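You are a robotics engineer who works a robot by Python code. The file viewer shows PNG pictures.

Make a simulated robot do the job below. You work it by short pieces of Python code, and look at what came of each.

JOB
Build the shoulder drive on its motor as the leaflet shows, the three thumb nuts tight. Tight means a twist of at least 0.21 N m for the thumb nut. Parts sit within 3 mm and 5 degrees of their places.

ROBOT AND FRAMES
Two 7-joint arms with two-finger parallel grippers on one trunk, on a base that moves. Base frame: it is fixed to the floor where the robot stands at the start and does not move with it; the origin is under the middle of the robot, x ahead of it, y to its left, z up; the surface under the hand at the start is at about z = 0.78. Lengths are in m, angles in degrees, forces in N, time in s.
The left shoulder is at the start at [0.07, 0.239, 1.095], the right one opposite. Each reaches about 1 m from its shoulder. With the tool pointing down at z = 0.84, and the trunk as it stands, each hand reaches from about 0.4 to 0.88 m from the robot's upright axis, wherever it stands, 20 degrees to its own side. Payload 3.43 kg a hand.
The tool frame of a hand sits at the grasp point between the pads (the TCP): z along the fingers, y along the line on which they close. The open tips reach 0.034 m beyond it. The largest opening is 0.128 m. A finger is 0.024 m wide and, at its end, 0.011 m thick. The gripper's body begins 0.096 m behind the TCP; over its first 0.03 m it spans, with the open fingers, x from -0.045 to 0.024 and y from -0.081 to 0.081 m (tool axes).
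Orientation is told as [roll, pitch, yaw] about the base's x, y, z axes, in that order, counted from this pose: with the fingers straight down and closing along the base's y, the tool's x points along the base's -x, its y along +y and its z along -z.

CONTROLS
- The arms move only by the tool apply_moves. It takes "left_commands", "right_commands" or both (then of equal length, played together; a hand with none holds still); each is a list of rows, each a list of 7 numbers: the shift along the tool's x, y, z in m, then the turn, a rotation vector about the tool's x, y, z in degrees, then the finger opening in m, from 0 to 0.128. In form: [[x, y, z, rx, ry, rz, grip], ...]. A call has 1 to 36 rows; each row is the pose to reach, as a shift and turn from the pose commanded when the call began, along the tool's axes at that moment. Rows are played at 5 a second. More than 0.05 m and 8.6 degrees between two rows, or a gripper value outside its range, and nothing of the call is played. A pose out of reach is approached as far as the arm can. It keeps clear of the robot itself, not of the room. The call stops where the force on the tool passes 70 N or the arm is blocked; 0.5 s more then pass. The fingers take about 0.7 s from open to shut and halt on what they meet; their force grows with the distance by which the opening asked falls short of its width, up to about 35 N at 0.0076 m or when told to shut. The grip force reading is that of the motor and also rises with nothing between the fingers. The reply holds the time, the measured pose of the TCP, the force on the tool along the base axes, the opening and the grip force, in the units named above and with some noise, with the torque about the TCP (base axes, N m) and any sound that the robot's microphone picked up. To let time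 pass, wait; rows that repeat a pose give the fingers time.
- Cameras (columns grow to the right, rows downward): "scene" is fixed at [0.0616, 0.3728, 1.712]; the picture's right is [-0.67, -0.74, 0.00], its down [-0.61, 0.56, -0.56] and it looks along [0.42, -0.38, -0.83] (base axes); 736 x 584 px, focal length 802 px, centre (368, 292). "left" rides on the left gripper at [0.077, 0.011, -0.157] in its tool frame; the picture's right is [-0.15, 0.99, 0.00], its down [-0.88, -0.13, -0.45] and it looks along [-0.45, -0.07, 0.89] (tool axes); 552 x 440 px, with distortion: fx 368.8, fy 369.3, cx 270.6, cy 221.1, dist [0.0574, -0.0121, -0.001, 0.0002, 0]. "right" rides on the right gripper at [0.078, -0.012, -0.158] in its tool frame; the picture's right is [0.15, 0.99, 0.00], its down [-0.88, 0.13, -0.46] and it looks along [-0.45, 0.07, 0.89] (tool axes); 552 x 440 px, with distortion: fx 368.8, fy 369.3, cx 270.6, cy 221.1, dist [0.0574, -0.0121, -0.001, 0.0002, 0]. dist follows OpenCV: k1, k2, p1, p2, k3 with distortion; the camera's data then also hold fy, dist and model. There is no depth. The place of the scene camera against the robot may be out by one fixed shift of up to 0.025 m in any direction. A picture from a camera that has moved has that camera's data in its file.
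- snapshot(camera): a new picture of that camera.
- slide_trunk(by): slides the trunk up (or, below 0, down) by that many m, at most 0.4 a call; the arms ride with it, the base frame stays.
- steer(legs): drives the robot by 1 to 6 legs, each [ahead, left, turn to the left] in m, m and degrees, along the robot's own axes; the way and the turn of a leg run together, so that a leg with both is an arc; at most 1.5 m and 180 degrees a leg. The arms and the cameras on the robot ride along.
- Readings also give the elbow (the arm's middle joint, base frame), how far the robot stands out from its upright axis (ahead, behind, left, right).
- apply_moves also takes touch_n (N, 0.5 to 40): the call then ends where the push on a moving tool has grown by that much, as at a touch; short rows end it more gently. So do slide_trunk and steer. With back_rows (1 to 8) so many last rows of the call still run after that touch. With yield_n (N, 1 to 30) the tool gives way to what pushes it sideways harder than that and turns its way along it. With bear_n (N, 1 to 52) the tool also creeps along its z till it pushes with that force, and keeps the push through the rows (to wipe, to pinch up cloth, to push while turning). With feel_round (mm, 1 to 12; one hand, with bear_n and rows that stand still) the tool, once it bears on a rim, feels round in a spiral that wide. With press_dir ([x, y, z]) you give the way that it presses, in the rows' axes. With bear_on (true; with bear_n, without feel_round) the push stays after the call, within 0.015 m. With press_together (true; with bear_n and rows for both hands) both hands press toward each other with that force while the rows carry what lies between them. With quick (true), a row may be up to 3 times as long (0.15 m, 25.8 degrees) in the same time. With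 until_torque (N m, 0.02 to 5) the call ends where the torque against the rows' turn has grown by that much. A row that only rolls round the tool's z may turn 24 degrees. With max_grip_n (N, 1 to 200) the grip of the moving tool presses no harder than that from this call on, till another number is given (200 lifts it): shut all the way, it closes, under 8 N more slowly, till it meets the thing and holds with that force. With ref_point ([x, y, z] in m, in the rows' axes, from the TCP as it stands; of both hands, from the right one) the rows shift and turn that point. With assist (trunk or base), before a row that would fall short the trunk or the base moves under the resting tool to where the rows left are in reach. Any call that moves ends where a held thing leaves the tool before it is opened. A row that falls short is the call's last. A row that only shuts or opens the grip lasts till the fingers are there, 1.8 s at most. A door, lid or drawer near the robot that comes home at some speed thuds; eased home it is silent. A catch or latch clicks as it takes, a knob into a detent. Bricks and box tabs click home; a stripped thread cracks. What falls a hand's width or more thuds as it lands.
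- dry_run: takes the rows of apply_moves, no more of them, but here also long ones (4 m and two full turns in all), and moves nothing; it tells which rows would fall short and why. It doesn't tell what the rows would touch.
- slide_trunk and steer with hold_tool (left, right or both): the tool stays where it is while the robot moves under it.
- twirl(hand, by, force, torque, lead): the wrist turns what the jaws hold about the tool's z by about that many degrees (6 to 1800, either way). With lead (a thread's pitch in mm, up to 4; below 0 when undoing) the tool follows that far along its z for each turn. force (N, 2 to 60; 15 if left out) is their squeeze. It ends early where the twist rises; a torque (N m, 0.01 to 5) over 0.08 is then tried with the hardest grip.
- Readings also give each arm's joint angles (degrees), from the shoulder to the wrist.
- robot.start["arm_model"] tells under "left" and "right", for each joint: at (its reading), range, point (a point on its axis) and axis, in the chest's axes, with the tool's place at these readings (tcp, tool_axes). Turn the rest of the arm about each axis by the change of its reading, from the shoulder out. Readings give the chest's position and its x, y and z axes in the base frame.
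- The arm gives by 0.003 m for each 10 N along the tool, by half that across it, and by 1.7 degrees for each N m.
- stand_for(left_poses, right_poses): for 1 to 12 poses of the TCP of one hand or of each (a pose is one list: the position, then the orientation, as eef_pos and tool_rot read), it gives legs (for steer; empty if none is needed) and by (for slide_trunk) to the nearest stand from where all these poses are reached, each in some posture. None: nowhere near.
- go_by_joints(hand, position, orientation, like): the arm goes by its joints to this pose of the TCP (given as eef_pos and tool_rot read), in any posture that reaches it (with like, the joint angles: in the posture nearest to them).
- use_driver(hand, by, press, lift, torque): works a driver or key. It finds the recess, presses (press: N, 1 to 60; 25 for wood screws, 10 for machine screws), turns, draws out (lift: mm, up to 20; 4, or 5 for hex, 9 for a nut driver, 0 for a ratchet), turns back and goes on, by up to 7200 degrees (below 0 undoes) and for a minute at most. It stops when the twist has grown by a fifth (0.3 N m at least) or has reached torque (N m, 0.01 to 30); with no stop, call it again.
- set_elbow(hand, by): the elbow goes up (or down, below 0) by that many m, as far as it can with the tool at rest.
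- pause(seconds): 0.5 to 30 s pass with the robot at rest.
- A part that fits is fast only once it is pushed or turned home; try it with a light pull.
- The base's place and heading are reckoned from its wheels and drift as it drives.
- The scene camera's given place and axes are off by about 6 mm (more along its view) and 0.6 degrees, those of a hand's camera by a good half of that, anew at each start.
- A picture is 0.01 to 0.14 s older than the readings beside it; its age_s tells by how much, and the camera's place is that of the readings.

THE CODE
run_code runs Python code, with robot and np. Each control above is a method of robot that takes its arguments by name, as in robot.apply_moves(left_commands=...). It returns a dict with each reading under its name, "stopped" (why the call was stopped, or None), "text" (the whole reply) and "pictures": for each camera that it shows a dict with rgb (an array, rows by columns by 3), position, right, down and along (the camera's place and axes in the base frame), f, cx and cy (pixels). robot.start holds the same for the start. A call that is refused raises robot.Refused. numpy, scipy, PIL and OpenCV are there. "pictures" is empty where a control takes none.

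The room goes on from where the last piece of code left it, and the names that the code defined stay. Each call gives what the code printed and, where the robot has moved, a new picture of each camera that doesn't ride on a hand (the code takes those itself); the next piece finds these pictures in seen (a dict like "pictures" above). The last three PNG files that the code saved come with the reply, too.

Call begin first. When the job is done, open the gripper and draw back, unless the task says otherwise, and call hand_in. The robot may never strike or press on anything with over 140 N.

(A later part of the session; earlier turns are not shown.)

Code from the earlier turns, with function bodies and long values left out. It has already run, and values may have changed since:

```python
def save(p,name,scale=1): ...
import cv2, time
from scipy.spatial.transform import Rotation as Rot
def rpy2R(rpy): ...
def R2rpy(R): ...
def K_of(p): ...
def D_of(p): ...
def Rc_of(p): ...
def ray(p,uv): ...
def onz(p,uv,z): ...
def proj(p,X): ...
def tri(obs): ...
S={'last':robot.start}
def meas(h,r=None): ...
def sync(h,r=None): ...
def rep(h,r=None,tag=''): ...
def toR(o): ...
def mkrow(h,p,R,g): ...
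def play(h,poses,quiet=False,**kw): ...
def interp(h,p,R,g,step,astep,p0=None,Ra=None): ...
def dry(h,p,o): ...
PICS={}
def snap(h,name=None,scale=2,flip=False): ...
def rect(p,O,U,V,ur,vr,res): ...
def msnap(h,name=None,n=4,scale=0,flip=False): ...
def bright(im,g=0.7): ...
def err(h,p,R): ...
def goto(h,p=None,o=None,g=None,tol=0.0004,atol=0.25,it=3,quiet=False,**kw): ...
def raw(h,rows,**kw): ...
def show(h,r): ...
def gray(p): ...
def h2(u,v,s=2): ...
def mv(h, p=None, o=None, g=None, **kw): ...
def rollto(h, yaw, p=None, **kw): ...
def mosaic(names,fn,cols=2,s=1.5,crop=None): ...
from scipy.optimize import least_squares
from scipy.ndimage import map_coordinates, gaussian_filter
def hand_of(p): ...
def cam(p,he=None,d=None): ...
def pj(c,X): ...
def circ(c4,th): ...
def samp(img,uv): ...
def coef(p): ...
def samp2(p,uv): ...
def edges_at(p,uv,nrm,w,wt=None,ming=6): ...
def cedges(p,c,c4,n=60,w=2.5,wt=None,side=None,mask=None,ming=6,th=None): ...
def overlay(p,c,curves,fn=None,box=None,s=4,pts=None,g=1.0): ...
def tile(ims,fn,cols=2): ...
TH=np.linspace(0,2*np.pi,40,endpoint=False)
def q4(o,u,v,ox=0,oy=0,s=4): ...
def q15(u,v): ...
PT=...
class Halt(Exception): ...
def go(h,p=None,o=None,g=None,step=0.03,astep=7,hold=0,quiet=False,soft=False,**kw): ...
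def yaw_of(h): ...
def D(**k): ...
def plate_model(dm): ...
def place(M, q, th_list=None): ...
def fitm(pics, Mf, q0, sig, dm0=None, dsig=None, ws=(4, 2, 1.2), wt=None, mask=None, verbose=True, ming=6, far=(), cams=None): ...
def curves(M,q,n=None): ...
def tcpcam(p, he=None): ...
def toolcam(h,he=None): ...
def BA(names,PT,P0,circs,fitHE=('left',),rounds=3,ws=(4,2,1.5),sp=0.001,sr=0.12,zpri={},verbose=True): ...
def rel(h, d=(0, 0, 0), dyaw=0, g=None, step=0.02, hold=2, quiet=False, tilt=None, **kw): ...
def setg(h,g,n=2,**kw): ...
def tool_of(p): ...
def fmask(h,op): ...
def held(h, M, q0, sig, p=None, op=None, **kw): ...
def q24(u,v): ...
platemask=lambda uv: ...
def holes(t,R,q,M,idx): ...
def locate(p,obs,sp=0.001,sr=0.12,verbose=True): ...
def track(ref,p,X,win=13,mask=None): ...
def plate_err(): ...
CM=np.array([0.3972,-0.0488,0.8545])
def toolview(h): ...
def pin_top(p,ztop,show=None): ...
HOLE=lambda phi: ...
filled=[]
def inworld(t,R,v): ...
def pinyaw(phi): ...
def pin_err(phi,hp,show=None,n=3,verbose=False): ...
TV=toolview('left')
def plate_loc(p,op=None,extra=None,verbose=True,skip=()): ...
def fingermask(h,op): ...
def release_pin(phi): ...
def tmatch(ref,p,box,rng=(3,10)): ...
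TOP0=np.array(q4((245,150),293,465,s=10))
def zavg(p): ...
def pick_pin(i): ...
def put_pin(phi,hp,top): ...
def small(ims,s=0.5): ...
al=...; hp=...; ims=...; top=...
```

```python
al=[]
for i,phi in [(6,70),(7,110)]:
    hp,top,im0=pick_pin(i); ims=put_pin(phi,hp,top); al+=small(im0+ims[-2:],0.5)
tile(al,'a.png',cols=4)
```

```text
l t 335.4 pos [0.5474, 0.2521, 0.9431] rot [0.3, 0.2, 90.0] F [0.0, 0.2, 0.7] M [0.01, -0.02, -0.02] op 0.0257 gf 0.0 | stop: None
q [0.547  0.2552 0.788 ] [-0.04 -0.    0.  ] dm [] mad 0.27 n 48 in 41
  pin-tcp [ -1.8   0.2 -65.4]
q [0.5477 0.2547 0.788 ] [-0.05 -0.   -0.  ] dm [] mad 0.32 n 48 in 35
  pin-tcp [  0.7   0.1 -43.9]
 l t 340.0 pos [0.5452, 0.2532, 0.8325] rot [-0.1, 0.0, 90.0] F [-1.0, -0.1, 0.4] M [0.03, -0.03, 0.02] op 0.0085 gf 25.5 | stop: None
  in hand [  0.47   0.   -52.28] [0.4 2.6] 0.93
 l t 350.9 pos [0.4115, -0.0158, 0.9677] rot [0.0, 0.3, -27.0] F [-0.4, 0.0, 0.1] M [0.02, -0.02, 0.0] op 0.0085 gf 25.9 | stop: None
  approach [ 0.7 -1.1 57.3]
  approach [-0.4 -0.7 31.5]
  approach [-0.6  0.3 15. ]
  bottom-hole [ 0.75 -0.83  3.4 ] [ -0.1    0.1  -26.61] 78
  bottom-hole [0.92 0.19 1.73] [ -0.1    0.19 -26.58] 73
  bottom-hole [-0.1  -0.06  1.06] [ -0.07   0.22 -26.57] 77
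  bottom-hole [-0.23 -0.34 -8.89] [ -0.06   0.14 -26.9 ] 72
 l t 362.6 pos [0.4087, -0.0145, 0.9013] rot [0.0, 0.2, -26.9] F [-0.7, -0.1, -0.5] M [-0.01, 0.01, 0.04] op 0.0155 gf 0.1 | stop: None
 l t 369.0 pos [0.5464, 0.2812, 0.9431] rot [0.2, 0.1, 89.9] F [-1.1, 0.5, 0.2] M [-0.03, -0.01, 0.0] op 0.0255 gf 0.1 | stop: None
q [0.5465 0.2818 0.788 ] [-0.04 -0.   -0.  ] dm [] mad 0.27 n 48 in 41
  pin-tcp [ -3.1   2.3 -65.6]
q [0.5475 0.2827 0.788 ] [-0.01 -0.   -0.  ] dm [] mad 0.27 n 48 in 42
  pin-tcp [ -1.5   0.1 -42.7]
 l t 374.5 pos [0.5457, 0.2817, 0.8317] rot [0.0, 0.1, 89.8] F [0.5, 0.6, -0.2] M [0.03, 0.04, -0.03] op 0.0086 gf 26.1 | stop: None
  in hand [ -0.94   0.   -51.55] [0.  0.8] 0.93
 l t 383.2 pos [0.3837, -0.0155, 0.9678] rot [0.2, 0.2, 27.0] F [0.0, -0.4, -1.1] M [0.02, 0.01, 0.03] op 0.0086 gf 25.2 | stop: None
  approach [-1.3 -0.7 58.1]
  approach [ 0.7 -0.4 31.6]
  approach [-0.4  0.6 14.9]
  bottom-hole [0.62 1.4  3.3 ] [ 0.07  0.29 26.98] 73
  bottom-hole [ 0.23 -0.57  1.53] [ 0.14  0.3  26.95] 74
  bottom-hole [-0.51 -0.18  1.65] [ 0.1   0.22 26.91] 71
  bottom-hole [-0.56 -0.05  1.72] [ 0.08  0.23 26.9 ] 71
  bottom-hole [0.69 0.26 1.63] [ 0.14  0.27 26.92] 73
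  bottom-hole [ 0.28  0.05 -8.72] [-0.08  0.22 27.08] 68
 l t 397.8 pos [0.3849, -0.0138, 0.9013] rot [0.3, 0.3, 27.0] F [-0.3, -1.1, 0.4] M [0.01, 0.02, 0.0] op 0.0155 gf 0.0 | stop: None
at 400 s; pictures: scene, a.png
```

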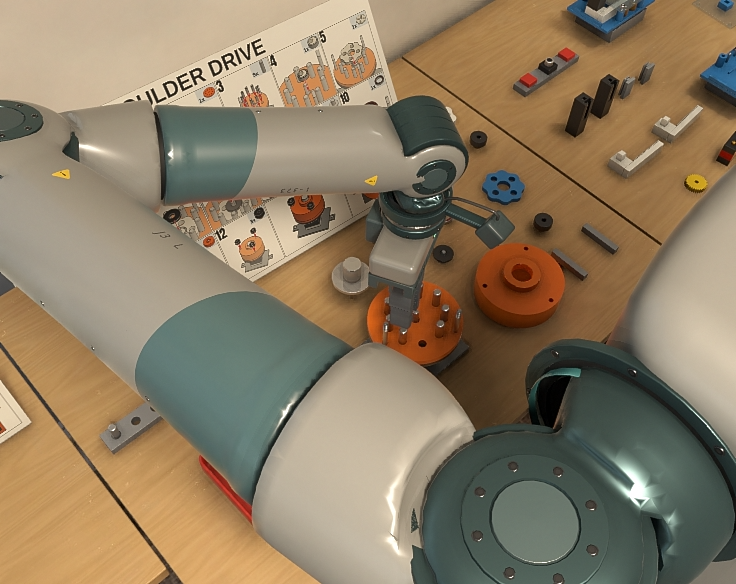

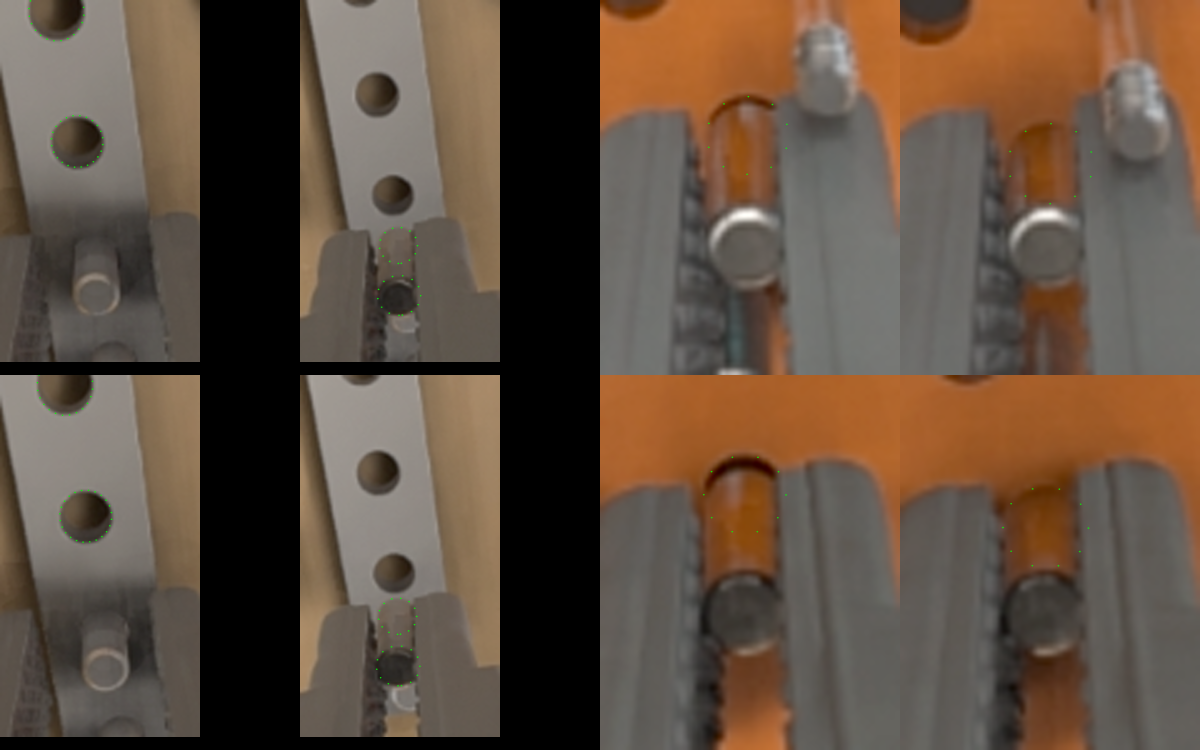

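```python
hp,top,im0=pick_pin(8); ims=put_pin(150,hp,top)
rollto('left',60,[CM[0]+0.005,CM[1]+0.008,0.945],g=0.128); p=msnap('left','u1',n=6); plate_loc(p)
rollto('left',-60,[CM[0]+0.005,CM[1]-0.008,0.945]); p=msnap('left','u2',n=6); plate_loc(p)
ims=[overlay(PICS[n],cam(PICS[n]),[circ([*HOLE(f)[:2],0.8815,0.00475],TH[::4]) for f in filled],box=(170,40,380,260),s=4) for n in('u1','u2')]
tile(ims,'a.png')
```

```text
l t 403.4 pos [0.5475, 0.3068, 0.9429] rot [-0.1, 0.3, 90.0] F [-0.4, -0.5, 0.1] M [0.04, 0.0, 0.03] op 0.0255 gf 0.1 | stop: None
q [0.5486 0.3105 0.788 ] [ 0.02 -0.   -0.  ] dm [] mad 0.28 n 48 in 45
  pin-tcp [ -0.6  -3.1 -65.9]
q [0.5487 0.3108 0.788 ] [-0.03 -0.   -0.  ] dm [] mad 0.29 n 48 in 40
  pin-tcp [ -0.7   2.2 -44.3]
 l t 409.4 pos [0.5467, 0.3074, 0.8318] rot [0.0, 0.0, 90.1] F [-0.5, 0.1, 0.1] M [-0.02, 0.02, 0.01] op 0.0088 gf 25.7 | stop: None
  in hand [  0.79   0.   -51.41] [0.4 3.8] 0.78
 l t 417.6 pos [0.3662, -0.0321, 0.9673] rot [0.4, 0.2, 59.7] F [-0.5, -0.9, -0.4] M [0.0, 0.04, -0.01] op 0.0088 gf 25.9 | stop: None
  approach [ 1.3 -0.9 57.8]
  approach [-1.1 -0.  32.4]
  approach [ 0.2 -1.1 14.6]
  bottom-hole [-0.14  0.81  2.81] [ 0.48  0.21 59.87] 49
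  bottom-hole [0.45 0.61 2.09] [ 0.51  0.2  59.9 ] 51
  bottom-hole [ 0.08 -0.39  1.2 ] [ 0.51  0.25 59.77] 49
  bottom-hole [ 0.21 -0.51 -8.49] [ 0.47  0.15 59.75] 46
 l t 426.7 pos [0.3651, -0.0311, 0.9013] rot [0.6, 0.1, 59.8] F [-0.4, -0.8, 0.1] M [0.01, -0.01, -0.03] op 0.0157 gf 0.0 | stop: None
 l t 430.0 pos [0.4041, -0.0397, 0.945] rot [0.1, -0.2, 59.9] F [-0.8, -0.1, 0.1] M [0.05, -0.05, -0.02] op 0.1273 gf 0.1 | stop: None
q [ 0.3988 -0.0478  0.8584] [90.    0.08 -0.02] dm [] mad 0.06 n 111 in 110
 l t 433.5 pos [0.4019, -0.058, 0.9468] rot [0.2, -0.1, -59.8] F [0.5, 0.4, 0.2] M [0.01, 0.0, -0.01] op 0.1273 gf 0.1 | stop: None
q [ 0.396  -0.0499  0.857 ] [90.   -0.1   0.01] dm [] mad 0.06 n 110 in 110
at 433 s; pictures: scene, a.png
```

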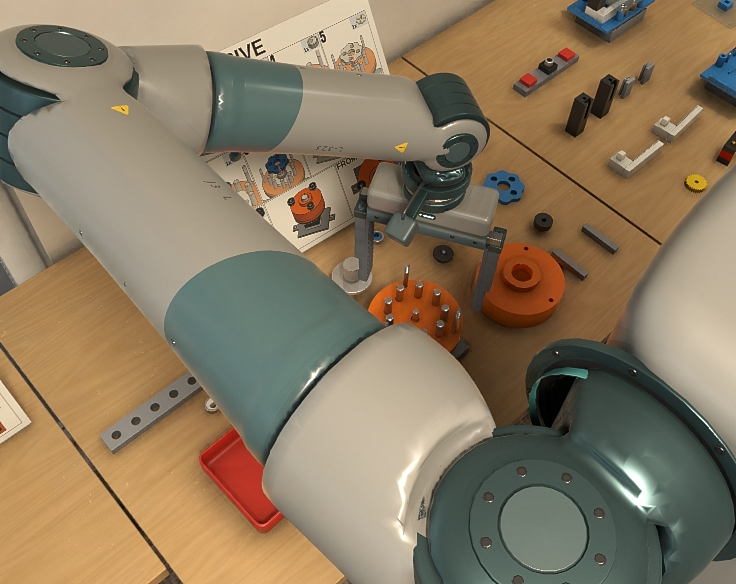

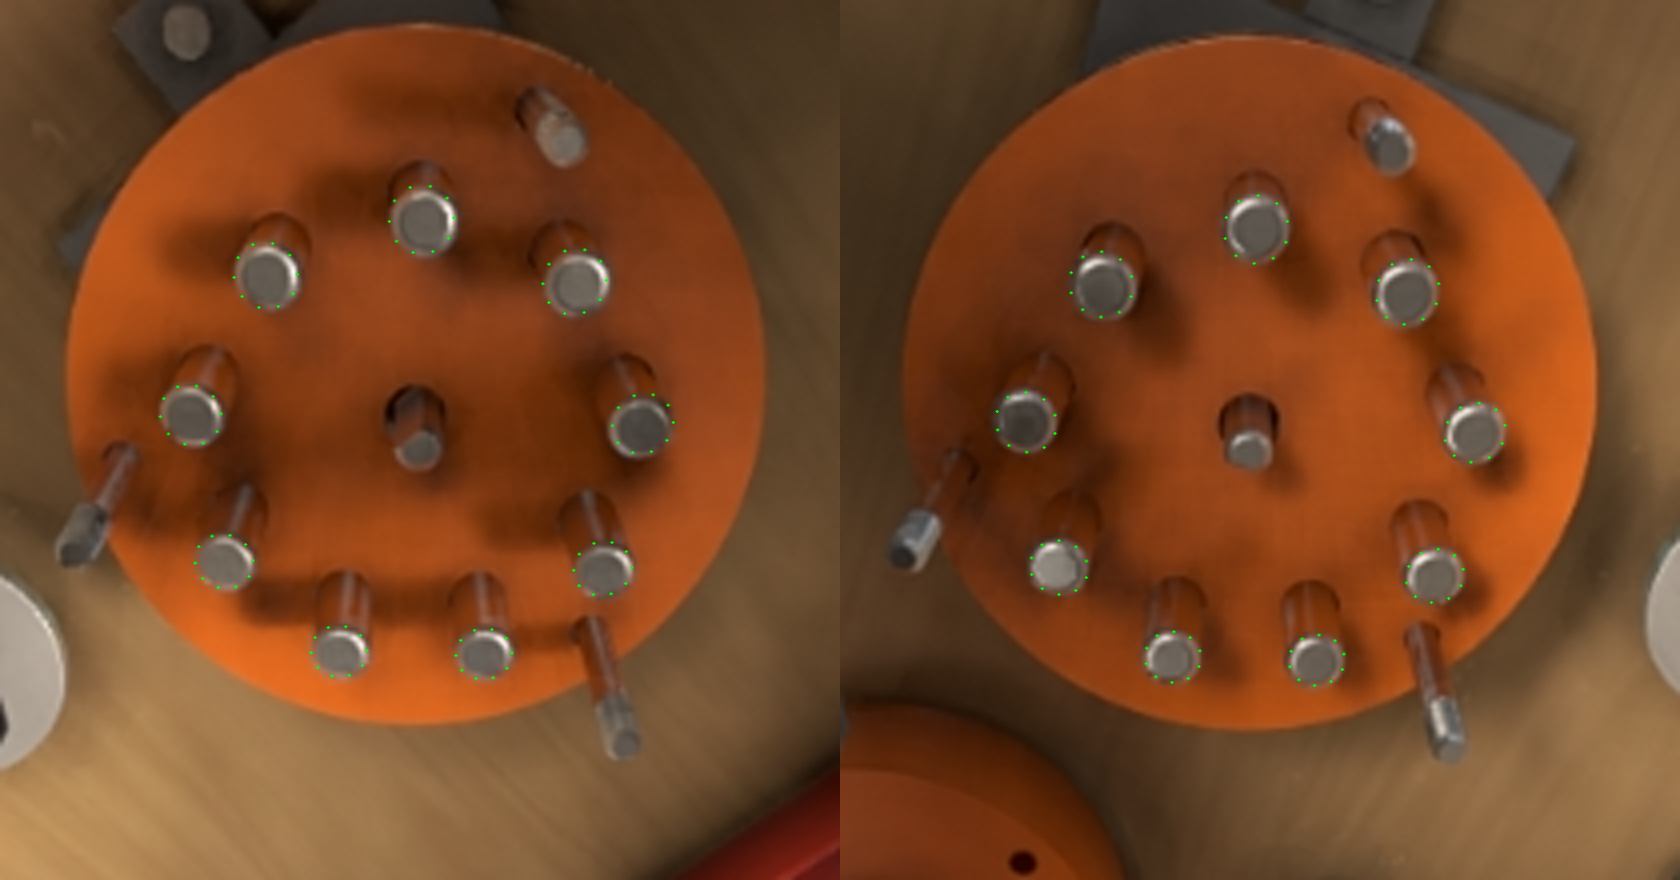

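```python
def top_view(c,cen,half,res,rot=0):
    # view from above, base x up, base y to the left
    a=np.radians(rot); Vv=np.array([np.cos(a),np.sin(a),0]); Uu=np.array([np.sin(a),-np.cos(a),0])
    return rect(c,np.array(cen,float),Uu,Vv,(-half,half),(-half,half),res)
ims=[]
for n in ['m0','m-80','m90','m180']:
    p=PICS[n]; c=cam(p); X=onz(c,PT[n]['shaft'],0.8758); print(n,X); ims.append(bright(top_view(c,X,0.008,0.00004),0.8))
for n in ['u1','u2','r1','r2']:
    p=PICS[n]
    if n[0]=='r': fl=list(filled); filled.clear(); plate_loc(p,op=0.128); filled.extend(fl)
    c=cam(p); ims.append(bright(top_view(c,[CM[0],CM[1],0.8758],0.008,0.00004),0.8))
tile(ims,'a.png',cols=4)
mv('left',[0.44,0.03,0.96])
rollto('left',0,[0.5055,0.1965,0.87],g=0.05)
mv('left',[0.5055,0.1965,0.835]); p=msnap('left','w0',n=6)
rollto('left',90,[0.5055,0.1965,0.86]); p=msnap('left','w1',n=6)
tile([top_view(cam(PICS[n]),[0.5055,0.1965,0.788],0.015,0.00005) for n in('w0','w1')],'b.png')
```

```text
m0 [ 0.3975 -0.0483  0.8758]
m-80 [ 0.3974 -0.0482  0.8758]
m90 [ 0.3974 -0.0483  0.8758]
m180 [ 0.3969 -0.0482  0.8758]
q [ 0.3981 -0.0494  0.8571] [89.94 -0.03  0.04] dm [] mad 0.07 n 255 in 255
q [ 0.3973 -0.0483  0.858 ] [90.06  0.04 -0.04] dm [] mad 0.07 n 256 in 254
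 l t 435.0 pos [0.4374, 0.0286, 0.9579] rot [0.2, -0.1, -59.8] F [-0.2, 0.3, 0.1] M [0.0, -0.01, 0.02] op 0.1273 gf 0.0 | stop: None
 l t 438.0 pos [0.5082, 0.1976, 0.8702] rot [0.1, 0.4, 0.0] F [-0.7, -0.3, -0.3] M [0.03, 0.0, -0.02] op 0.0503 gf 0.1 | stop: None
 l t 439.0 pos [0.5046, 0.1978, 0.8366] rot [0.1, 0.4, 0.0] F [0.8, 1.0, -1.0] M [0.01, 0.0, -0.01] op 0.0503 gf 0.0 | stop: None
 l t 441.8 pos [0.5053, 0.1948, 0.8589] rot [0.1, 0.3, 89.9] F [-0.2, -0.4, -0.8] M [0.02, 0.0, -0.03] op 0.0503 gf 0.0 | stop: None
at 442 s; pictures: scene, a.png, b.png
```

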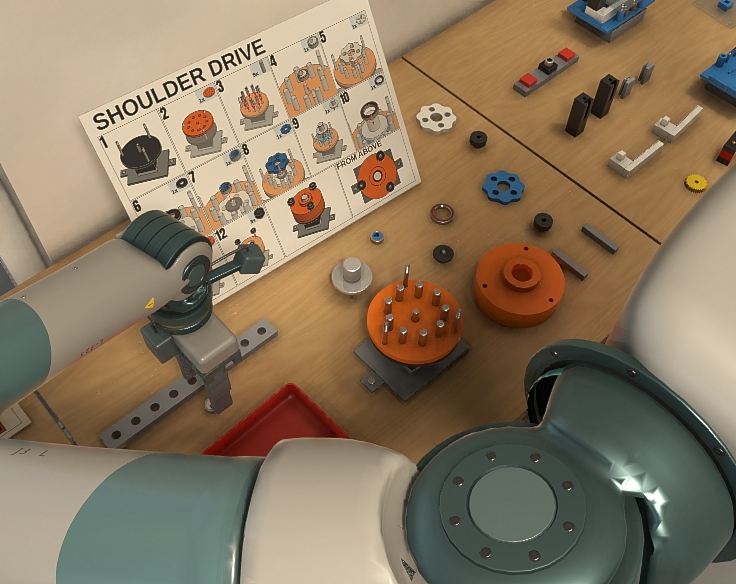

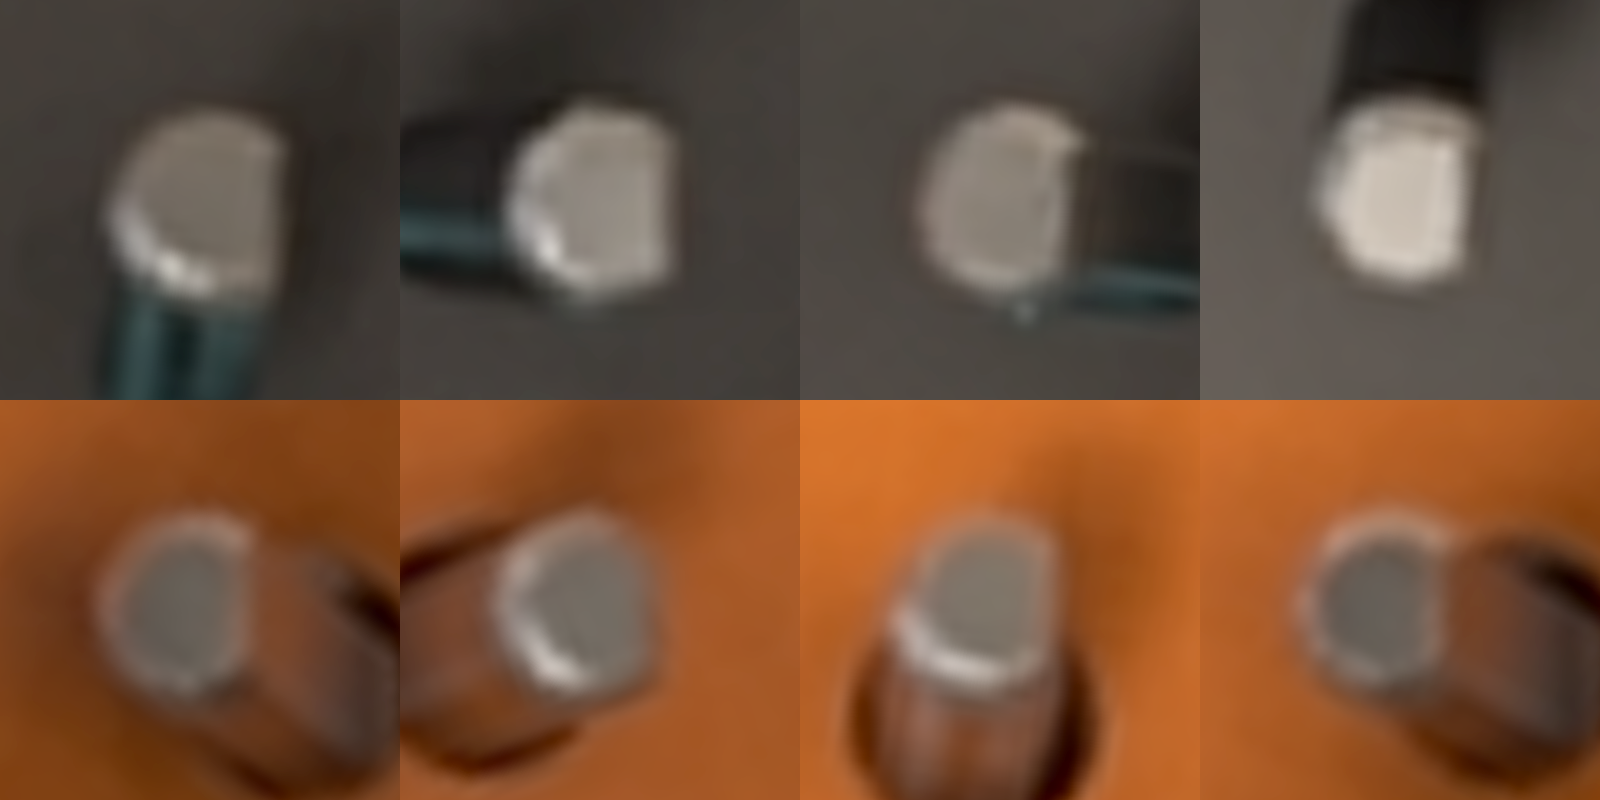

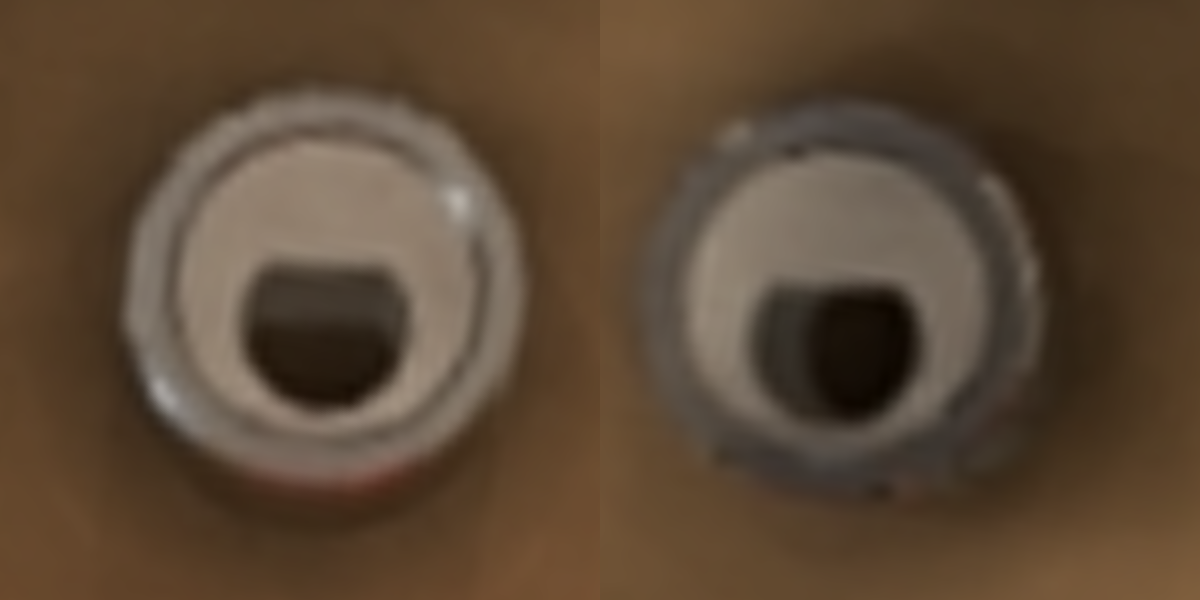

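```python
def arc(x,y,z,r,n,a0=0,a1=360,wt=None,side=None,wgt=1):
    th=np.radians(a0+(a1-a0)*(np.arange(n)+0.5)/n); return dict(X=circ([x,y,z,r],th),N=np.c_[np.cos(th),np.sin(th),0*th],wt=wt,side=side)
def seg(a,b,nrm,n,wt=None):
    t=(np.arange(n)+0.5)[:,None]/n; return dict(X=np.array(a)*(1-t)+np.array(b)*t,N=np.tile(np.array(nrm,float),(n,1)),wt=wt,side=None)
def Rq(q): return Rot.from_rotvec(np.radians([q[4],q[5],0])).as_matrix()@Rot.from_euler('z',q[3],degrees=True).as_matrix()
def pts(M,q): return [m['X']@Rq(q).T+np.array(q[:3]) for m in M]
def fitc(pics,Mf,q0,sig,dm0=None,dsig=None,ws=(3,2,1.2),mask=None,verbose=True,ming=3,cams=None):
    cs=cams or [cam(p) for p in pics]; q0=np.array(q0,float); dm0=np.zeros(0) if dm0 is None else np.array(dm0,float)
    s=np.r_[sig,dsig if dsig is not None else np.full(len(dm0),1e-7)]; x0=np.r_[q0,dm0]; y=np.zeros(len(x0))
    getM=(lambda d:Mf(d)) if callable(Mf) else (lambda d:Mf)
    sc=np.minimum(np.r_[[1e-3]*3,[1.]*3,[1e-3]*len(dm0)],s)
    for w in ws:
        x=x0+y*sc; M=getM(x[6:]); Xs=pts(M,x[:6]); R=Rq(x[:6]); E=[]
        for j,(p,c) in enumerate(zip(pics,cs)):
            for i,m in enumerate(M):
                X=Xs[i]; Nn=m['N']@R.T; T=np.cross(R[:,2],Nn); uv=pj(c,X); t=pj(c,X+T*1e-4)-uv
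                nr=np.c_[t[:,1],-t[:,0]]; nr/=np.linalg.norm(nr,axis=1,keepdims=True); nr*=np.sign(((pj(c,X+Nn*1e-4)-uv)*nr).sum(1))[:,None]
                e,ok,b=edges_at(p,uv,nr,w,m['wt'],ming)
                if m['side']:
                    f=((c['position']-X)*Nn).sum(1); ok&=(f<0.006) if m['side']=='far' else (f>-0.006)
                if mask is not None: ok&=mask(uv,p)
                if ok.any(): E.append((j,i,np.where(ok)[0],e[ok],nr[ok]))
        def res(y,parts=False):
            x=x0+y*sc; Xs=pts(getM(x[6:]),x[:6])
            b=np.concatenate([((pj(cs[j],Xs[i][k])-e)*nr).sum(1) for j,i,k,e,nr in E])
            if parts: return b
            r=b/(0.15*max(w,1.5)); return np.r_[np.sign(r)*np.sqrt(2*np.log1p(r*r/2)),y*sc/s]
        y=least_squares(res,y,max_nfev=25).x
    x=x0+y*sc; b=res(y,True); fitc.b=b; fitc.E=E
    if verbose: print('q',np.round(x[:3],5),np.round(x[3:6],2),'dm',np.round(x[6:]*1000,2),'mad %.2f n %d in %d'%(np.median(abs(b)),len(b),(abs(b)<0.5).sum()))
    return x[:6],x[6:]
UP=(0.58,0.58,0.58); DN=(-0.58,-0.58,-0.58)
def wcam_model(d):
    e,ri,rh,fl=d   # origin: hole centre; flat toward +x
    return [arc(e,0,0,ri,48,wt=DN),arc(0,0,0,rh,26,60,300,wt=UP),seg([fl,-0.0021,0],[fl,0.0021,0],[1,0,0],9,wt=UP)]
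for n,x0 in(('w0',(0.5055-0.0015,0.1965-0.00135)),('w1',(0.5055-0.0021,0.1965+0.0032))):
    q,dW=fitc([PICS[n]],wcam_model,[*x0,0.788,0,0,0],[.003,.003,1e-6,10,1e-3,1e-3],[.002,.0076,.0042,.0032],[.001]*4,ws=(2,1.5,1.2))
    ims.append(overlay(PICS[n],cam(PICS[n]),pts(wcam_model(dW),q),s=10,g=0.7))
tile(ims[-2:],'a.png')
TV=toolview('left')
for z in(0.034,0.02,0.01,0.0,-0.01): print(z,(pj(TV,[-0.012,0.0043+0.0125,-z])[0]-[220,130]+0.5)*7+[770,0])
```

```text
q [0.5042 0.1953 0.788 ] [-2.12  0.    0.  ] dm [1.89 7.33 4.25 3.02] mad 0.07 n 80 in 80
q [0.5035 0.1998 0.788 ] [-2.08 -0.    0.  ] dm [1.86 7.49 4.27 2.71] mad 0.07 n 83 in 81
0.034 [1334.8172  239.2636]
0.02 [1347.3143  298.7234]
0.01 [1357.2617  345.9875]
0.0 [1368.2061  397.9225]
-0.01 [1380.3073  455.2653]
at 442 s; pictures: a.png
```

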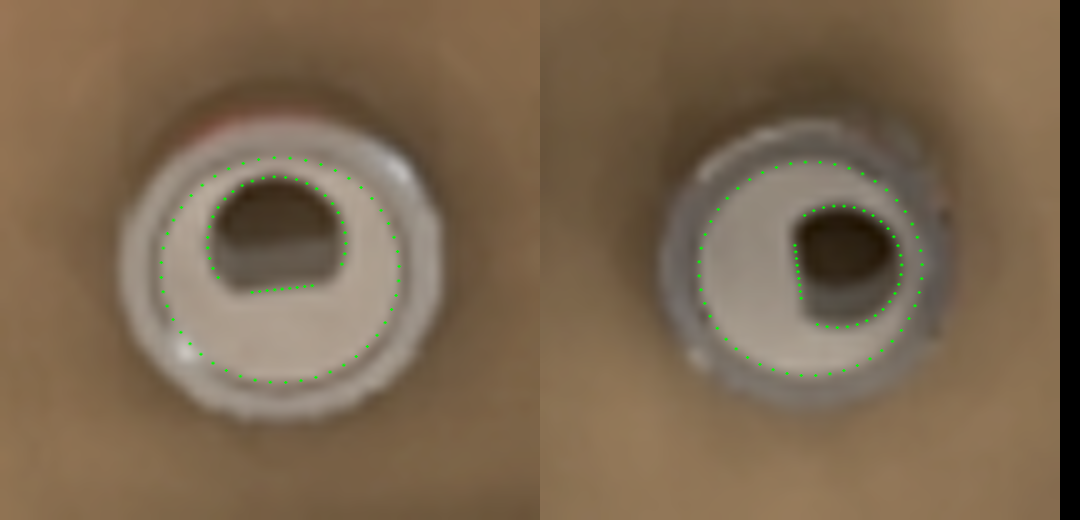

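```python
DW=np.array([0.0019,0.0074,0.00425,0.0029]); MW=wcam_model(DW)
def blob_init(p,z,guess,score,rad=0.012):
    c=cam(p); u=pj(c,[guess[0],guess[1],z])[0]; rr=int(rad*369/0.22); s=score(np.asarray(p['rgb']).astype(float))
    x0,y0=int(u[0]),int(u[1]); sub=s[y0-rr:y0+rr+1,x0-rr:x0+rr+1]; j,i=np.unravel_index(sub.argmax(),sub.shape)
    return onz(c,(x0-rr+i,y0-rr+j),z)
darkhole=lambda im: gaussian_filter(im.mean(2),9)-gaussian_filter(im.mean(2),3.5)
def see(h,M,q0,z,sigyaw=5,score=None,name='v',ws=(3,2,1.2),n=3,rad=0.008,**kw):
    p=msnap(h,name,n=n); p['hand']=h; p['d']=np.r_[0,0,zavg(p)-tool_of(p)[0][2],0,0,0]
    q0=np.array(q0,float); q0[2]=z
    if score: q0[:3]=blob_init(p,z,q0,score,rad)
    q,_=fitc([p],M,q0,[.004,.004,1e-6,sigyaw,1e-3,1e-3],ws=ws,mask=fmask(h,S['last'][h+'_opening']),**kw)
    t,R=tool_of(p); return q,t,R
rollto('left',178,[0.5057,0.1965,0.84],g=0.030)
qW=np.array([0.504,0.1965,0.788,-2,0,0])
for zt in (0.826,0.826):
    qW,t,R=see('left',MW,qW,0.788,score=darkhole); cen=qW[:3]+Rq(qW)@[DW[0],0,0]; d=cen-t; print(d*1000,R2rpy(R))
    rel('left',[d[0],d[1],zt-t[2]],step=0.005,quiet=True)
r=rel('left',[0,0,-0.016],step=0.001,hold=0,touch_n=3)
qW,t,R=see('left',MW,qW,0.788,score=darkhole); cen=qW[:3]+Rq(qW)@[DW[0],0,0]; d=cen-t; print(d*1000,R2rpy(R))
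overlay(PICS['v'],cam(PICS['v']),pts(MW,qW),'a.png',box=(220,140,330,240),s=8,g=0.7)
```

```text
l t 444.7 pos [0.5047, 0.1971, 0.8375] rot [-0.3, 0.0, 178.2] F [-0.4, 0.2, 0.0] M [-0.01, -0.03, 0.01] op 0.0293 gf 0.3 | stop: None
q [0.5022 0.1973 0.788 ] [ 2.56  0.   -0.  ] dm [] mad 0.17 n 75 in 72
[ -1.4704  -1.1341 -50.2705] [ -0.399   -0.0687 178.1126]
q [0.5008 0.1976 0.788 ] [-6.42 -0.   -0.  ] dm [] mad 0.24 n 79 in 74
[ -0.534    0.2325 -39.7558] [ -0.3762   0.0234 177.9761]
 l t 449.8 pos [0.5026, 0.1962, 0.8138] rot [-0.2, 0.1, 178.1] F [0.4, 0.1, -0.1] M [0.0, 0.01, 0.0] op 0.0293 gf 0.0 | stop: stopped in row 14 (left hand): the force on the tool changed by as much as was asked; the commanded pose now lies on the row's line, as far along as the tool got
q [0.5018 0.1968 0.788 ] [-6.36 -0.   -0.  ] dm [] mad 0.22 n 81 in 72
[  0.2402  -0.136  -25.6868] [ -0.3606   0.0489 178.1318]
at 450 s; pictures: scene, a.png
```

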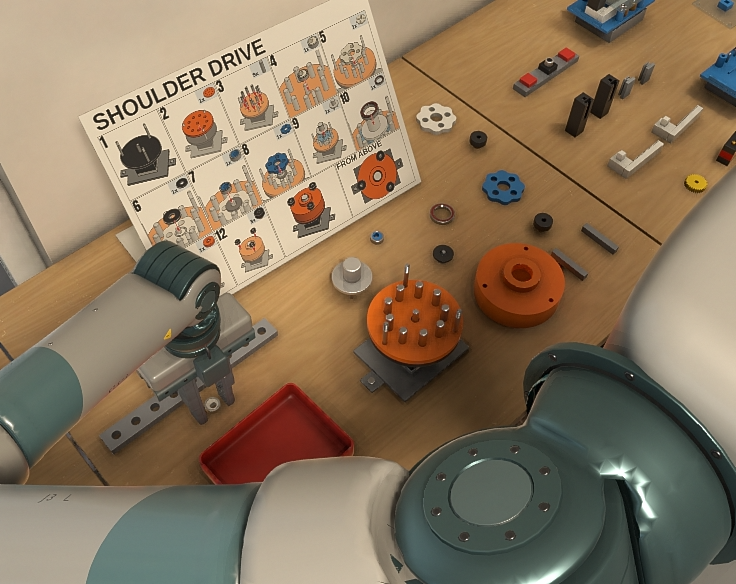

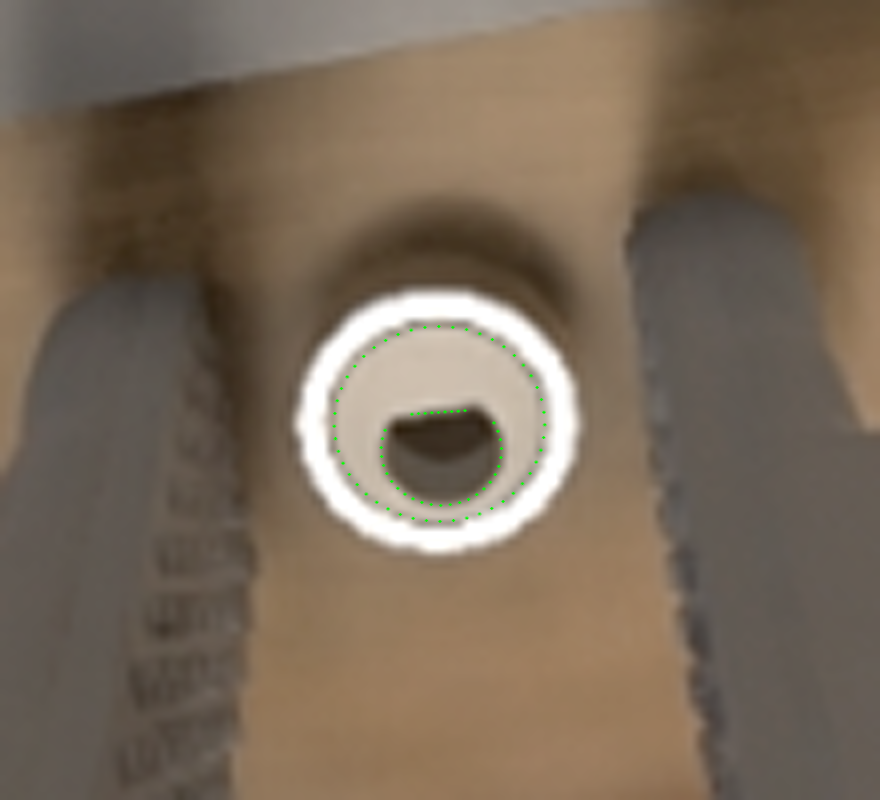

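```python
setg('left',0.0,n=3,max_grip_n=30)
rel('left',[0,0,0.03],step=0.005)
mv('left',[0.49,0.17,0.96])
rollto('left',90,[CM[0],CM[1]+0.06,0.965])
def heldc(h,M,q0,sig,p=None,op=None,**kw):
    p=p or msnap(h,n=4); c=toolview(h); op=S['last'][h+'_opening'] if op is None else op
    kw.setdefault('mask',fmask(h,op+0.002))
    q,dm=fitc([p],M,q0,sig,cams=[c],**kw); heldc.c=c; heldc.p=p
    return q,dm
qh,_=heldc('left',MW,[0.0019,0,-0.0258,180,0,0],[.003,.003,1e-6,10,1e-3,1e-3])
im1=overlay(heldc.p,heldc.c,pts(MW,qh),box=(245,165,305,220),s=12,g=0.7)
im2=top_view(dict(heldc.c,rgb=heldc.p['rgb']),[0,0,-0.0258],0.013,0.00004)
tile([im1,im2],'a.png')
```

```text
l t 450.9 pos [0.5024, 0.1962, 0.8139] rot [0.0, 0.3, 178.0] F [-0.3, 0.6, 1.3] M [0.05, 0.01, -0.05] op 0.019 gf 27.8 | stop: None
 l t 452.8 pos [0.5031, 0.1958, 0.845] rot [0.0, 0.3, 178.0] F [0.1, 0.0, 0.4] M [0.02, 0.01, -0.02] op 0.019 gf 27.1 | stop: None
 l t 454.1 pos [0.4916, 0.1693, 0.9607] rot [0.0, 0.3, 177.9] F [0.0, -1.1, 0.0] M [0.0, -0.01, 0.0] op 0.019 gf 27.5 | stop: None
 l t 456.9 pos [0.3982, 0.0119, 0.9632] rot [0.3, -0.1, 90.2] F [0.7, -0.4, -0.1] M [0.0, 0.02, -0.01] op 0.019 gf 27.8 | stop: None
q [ 0.0011 -0.0001 -0.0258] [179.54   0.    -0.  ] dm [] mad 0.17 n 51 in 42
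at 457 s; pictures: scene, a.png
```

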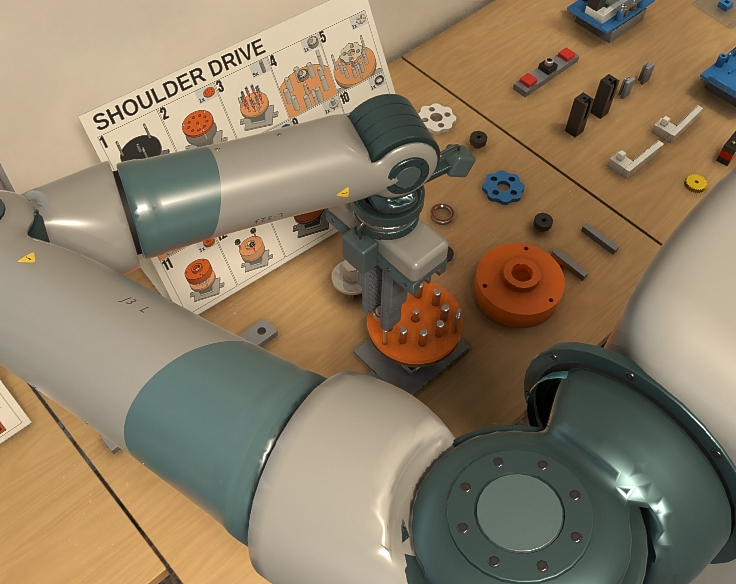

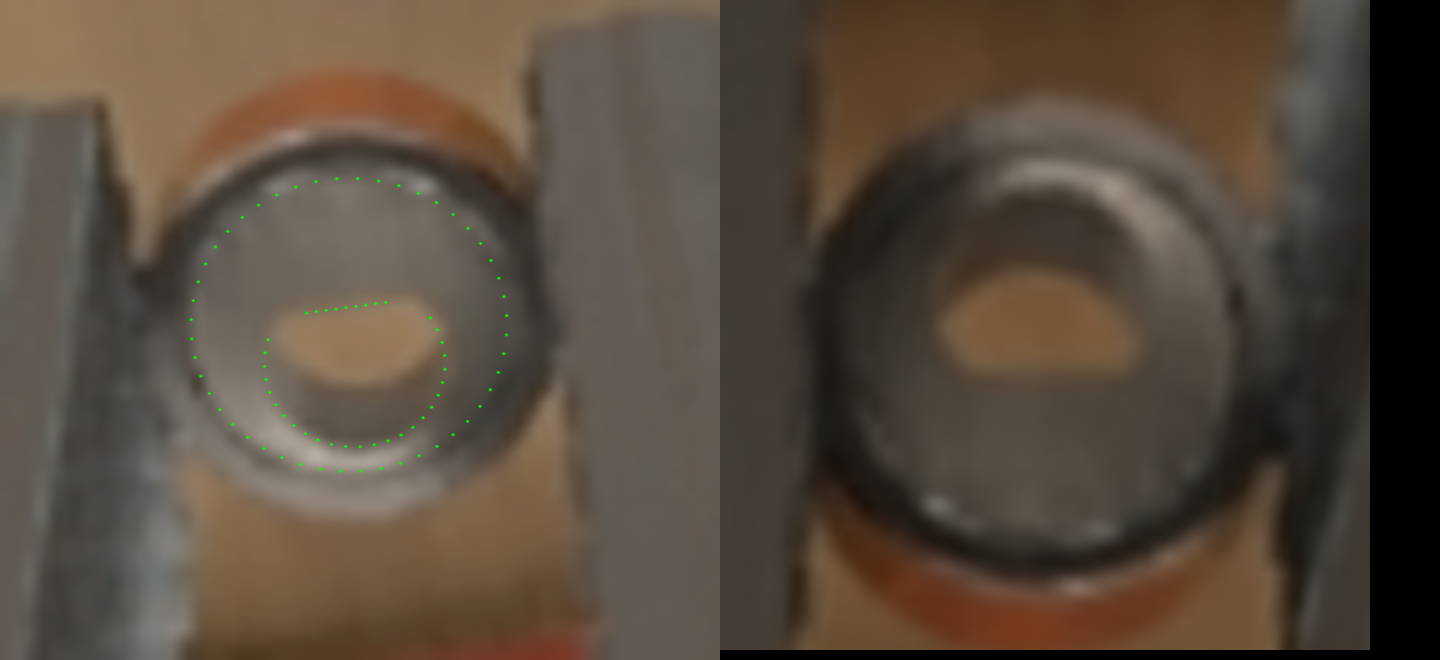

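```python
SH=np.array([CM[0]-0.0002,CM[1]+0.0003,0.876])
def part_err(h,v,target,extra,n=3,name='v',skip=()):
    p=msnap(h,name,n=n); p['hand']=h; t,R=plate_loc(p,extra=extra,verbose=False,skip=skip)
    e=inworld(t,R,v)-target; print('  err',np.round(e*1000,2),np.round(R2rpy(R),2),len(fitm.b),'F',S['last'][h+'_wrist_force']); return e,R2rpy(R)
def servo(h,v,target,extra,yaw,zs,tol=0.0003,tries=6,skip=(),tilt0=(0,0)):
    for zt in zs:
        e,o=part_err(h,v,target,extra,n=2,skip=skip); dy=(yaw-o[2]+180)%360-180
        tl=np.array(tilt0)-o[:2]
        rel(h,[-e[0],-e[1],zt-e[2]],dyaw=dy if abs(dy)>0.3 else 0,tilt=tl if np.hypot(*tl)>0.35 and zt>0.004 else None,step=0.008,quiet=True)
    for k in range(tries):
        e,o=part_err(h,v,target,extra,skip=skip); dy=(yaw-o[2]+180)%360-180
        if np.hypot(e[0],e[1])<tol and abs(e[2]-zs[-1])<0.001 and abs(dy)<0.6 or k==tries-1: break
        rel(h,[-e[0]*0.7,-e[1]*0.7,np.clip(zs[-1]-e[2],-0.002,0.002)],dyaw=dy if abs(dy)>0.4 else 0,quiet=True)
    return e
vW=np.array([0.001,0,-0.0338]); EXW=[(-0.035,-0.025,0.013)]
mv('left',[SH[0],SH[1]-0.001,0.955])
e=servo('left',vW,SH,EXW,90,[0.028,0.011,0.002])
p=PICS['v']; overlay(p,cam(p),[circ([*SH,0.0039],TH[::3]),circ([*CM,0.06],TH)],'a.png',box=(150,60,400,290),s=5,g=0.7)
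```

```text
l t 458.5 pos [0.3963, -0.0513, 0.9555] rot [0.0, -0.4, 90.2] F [0.1, 0.4, 0.3] M [0.01, 0.0, 0.02] op 0.019 gf 27.5 | stop: None
  err [-0.18 -2.29 44.25] [ 0.08 -0.49 90.18] 54 F [0.1, 0.4, 0.3]
  err [-0.28  1.41 28.37] [ 0.4  -0.04 90.18] 55 F [0.0, 0.4, -0.2]
  err [ 0.41  0.31 11.23] [ 0.75  0.26 90.21] 53 F [-0.4, 0.6, -0.2]
  err [0.32 0.48 1.39] [ 0.87  0.35 90.26] 51 F [0.4, 0.1, 1.0]
  err [-0.83  0.14  1.51] [ 0.86  0.31 90.26] 50 F [0.3, -0.3, -0.7]
  err [-0.07  0.58  2.53] [ 0.83  0.36 90.3 ] 49 F [0.1, 0.8, -0.1]
  err [-0.37 -0.36  1.76] [ 0.93  0.23 90.31] 51 F [0.2, 0.1, -0.3]
  err [-0.47 -0.36  1.7 ] [ 0.88  0.23 90.3 ] 50 F [0.1, -0.3, 0.9]
  err [0.45 0.1  1.93] [ 0.87  0.26 90.23] 51 F [0.4, 0.1, -0.5]
at 465 s; pictures: scene, a.png
```

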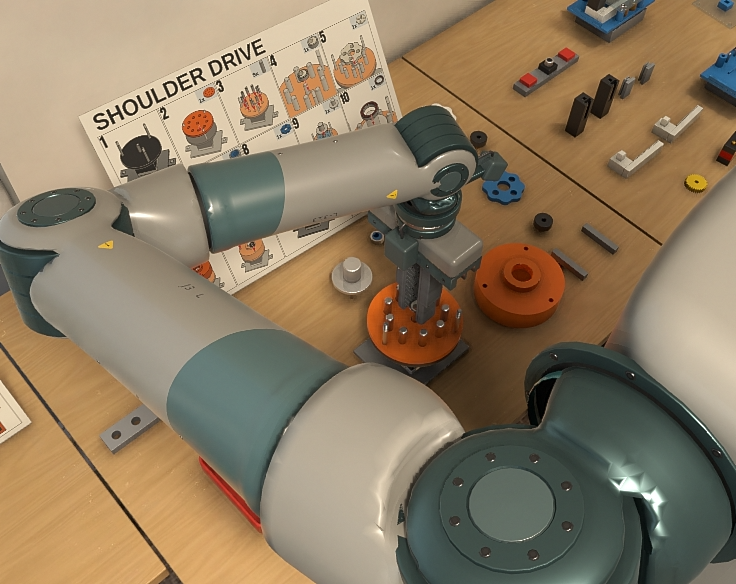

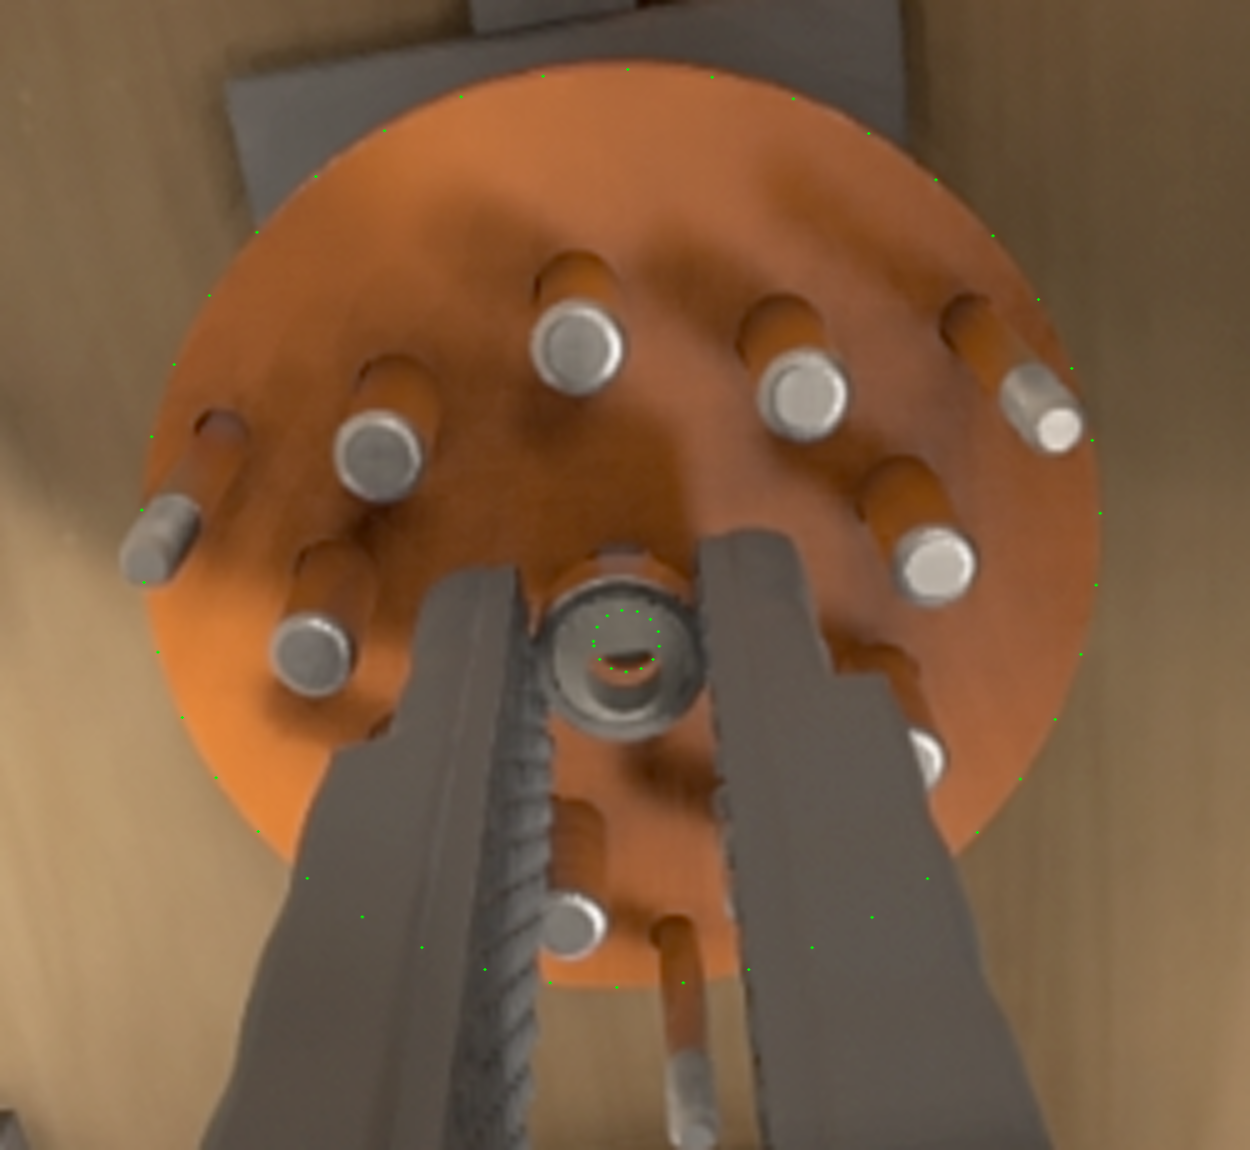

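```python
rep('left'); p=PICS['v']; d=p.pop('d'); print(R2rpy(tool_of(p)[1]),tool_of(p)[0]); plate_loc(p,extra=EXW); print(np.round(fitm.b,2))
```

```text
l t 465.4 pos [0.3967, -0.0501, 0.9121] rot [0.8, 0.3, 90.2] F [0.4, 0.1, -0.5] M [-0.02, 0.0, 0.03] op 0.019 gf 27.7 | stop: None
[ 0.8524  0.1776 90.2342] [ 0.3983 -0.048   0.9121]
q [ 0.3976 -0.0475  0.8578] [90.    0.08 -0.02] dm [] mad 0.07 n 51 in 51
[ 0.01 -0.22  0.11  0.05 -0.1  -0.32  0.03 -0.07  0.26 -0.07  0.12  0.07  0.09  0.1  -0.05 -0.14  0.    0.05  0.13  0.01  0.06  0.05 -0.08 -0.33 -0.37 -0.11
 -0.26  0.04  0.06  0.01  0.01  0.04  0.05  0.39  0.05  0.11  0.09 -0.16  0.11  0.    0.07  0.07 -0.07 -0.02 -0.09 -0.04 -0.06 -0.17  0.02  0.04 -0.01]
at 465 s; pictures: none, as the robot has not moved
```

```python
rel('left',[0,0,0.003],tilt=[-0.85,-0.25])
e=servo('left',vW,SH,EXW,90,[0.0045,0.0015])
o=R2rpy(tool_of(PICS['v'])[1])
if np.hypot(e[0],e[1])<0.0006 and np.hypot(*o[:2])<0.6:
    r=rel('left',[0,0,-0.008],step=0.001,hold=1,touch_n=5)
    e,o=part_err('left',vW,SH,EXW)
p=PICS['v']; overlay(p,cam(p),[circ([*SH,0.0039],TH[::3])],'a.png',box=(235,150,315,230),s=10,g=0.7)
```

```text
l t 466.1 pos [0.3974, -0.0479, 0.9137] rot [0.5, 1.1, 90.2] F [-0.2, 0.3, -1.3] M [0.0, -0.01, -0.03] op 0.019 gf 26.8 | stop: None
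  err [ 0.6  -0.21  5.25] [ 0.44  1.4  90.31] 51 F [-0.2, 0.3, -1.3]
  err [ 1.05 -0.85  4.48] [-1.08  1.81 89.77] 57 F [0.0, 0.2, -0.7]
  err [0.09 0.   1.89] [-1.13  1.81 89.66] 51 F [-0.2, 0.5, 0.7]
at 468 s; pictures: scene, a.png
```

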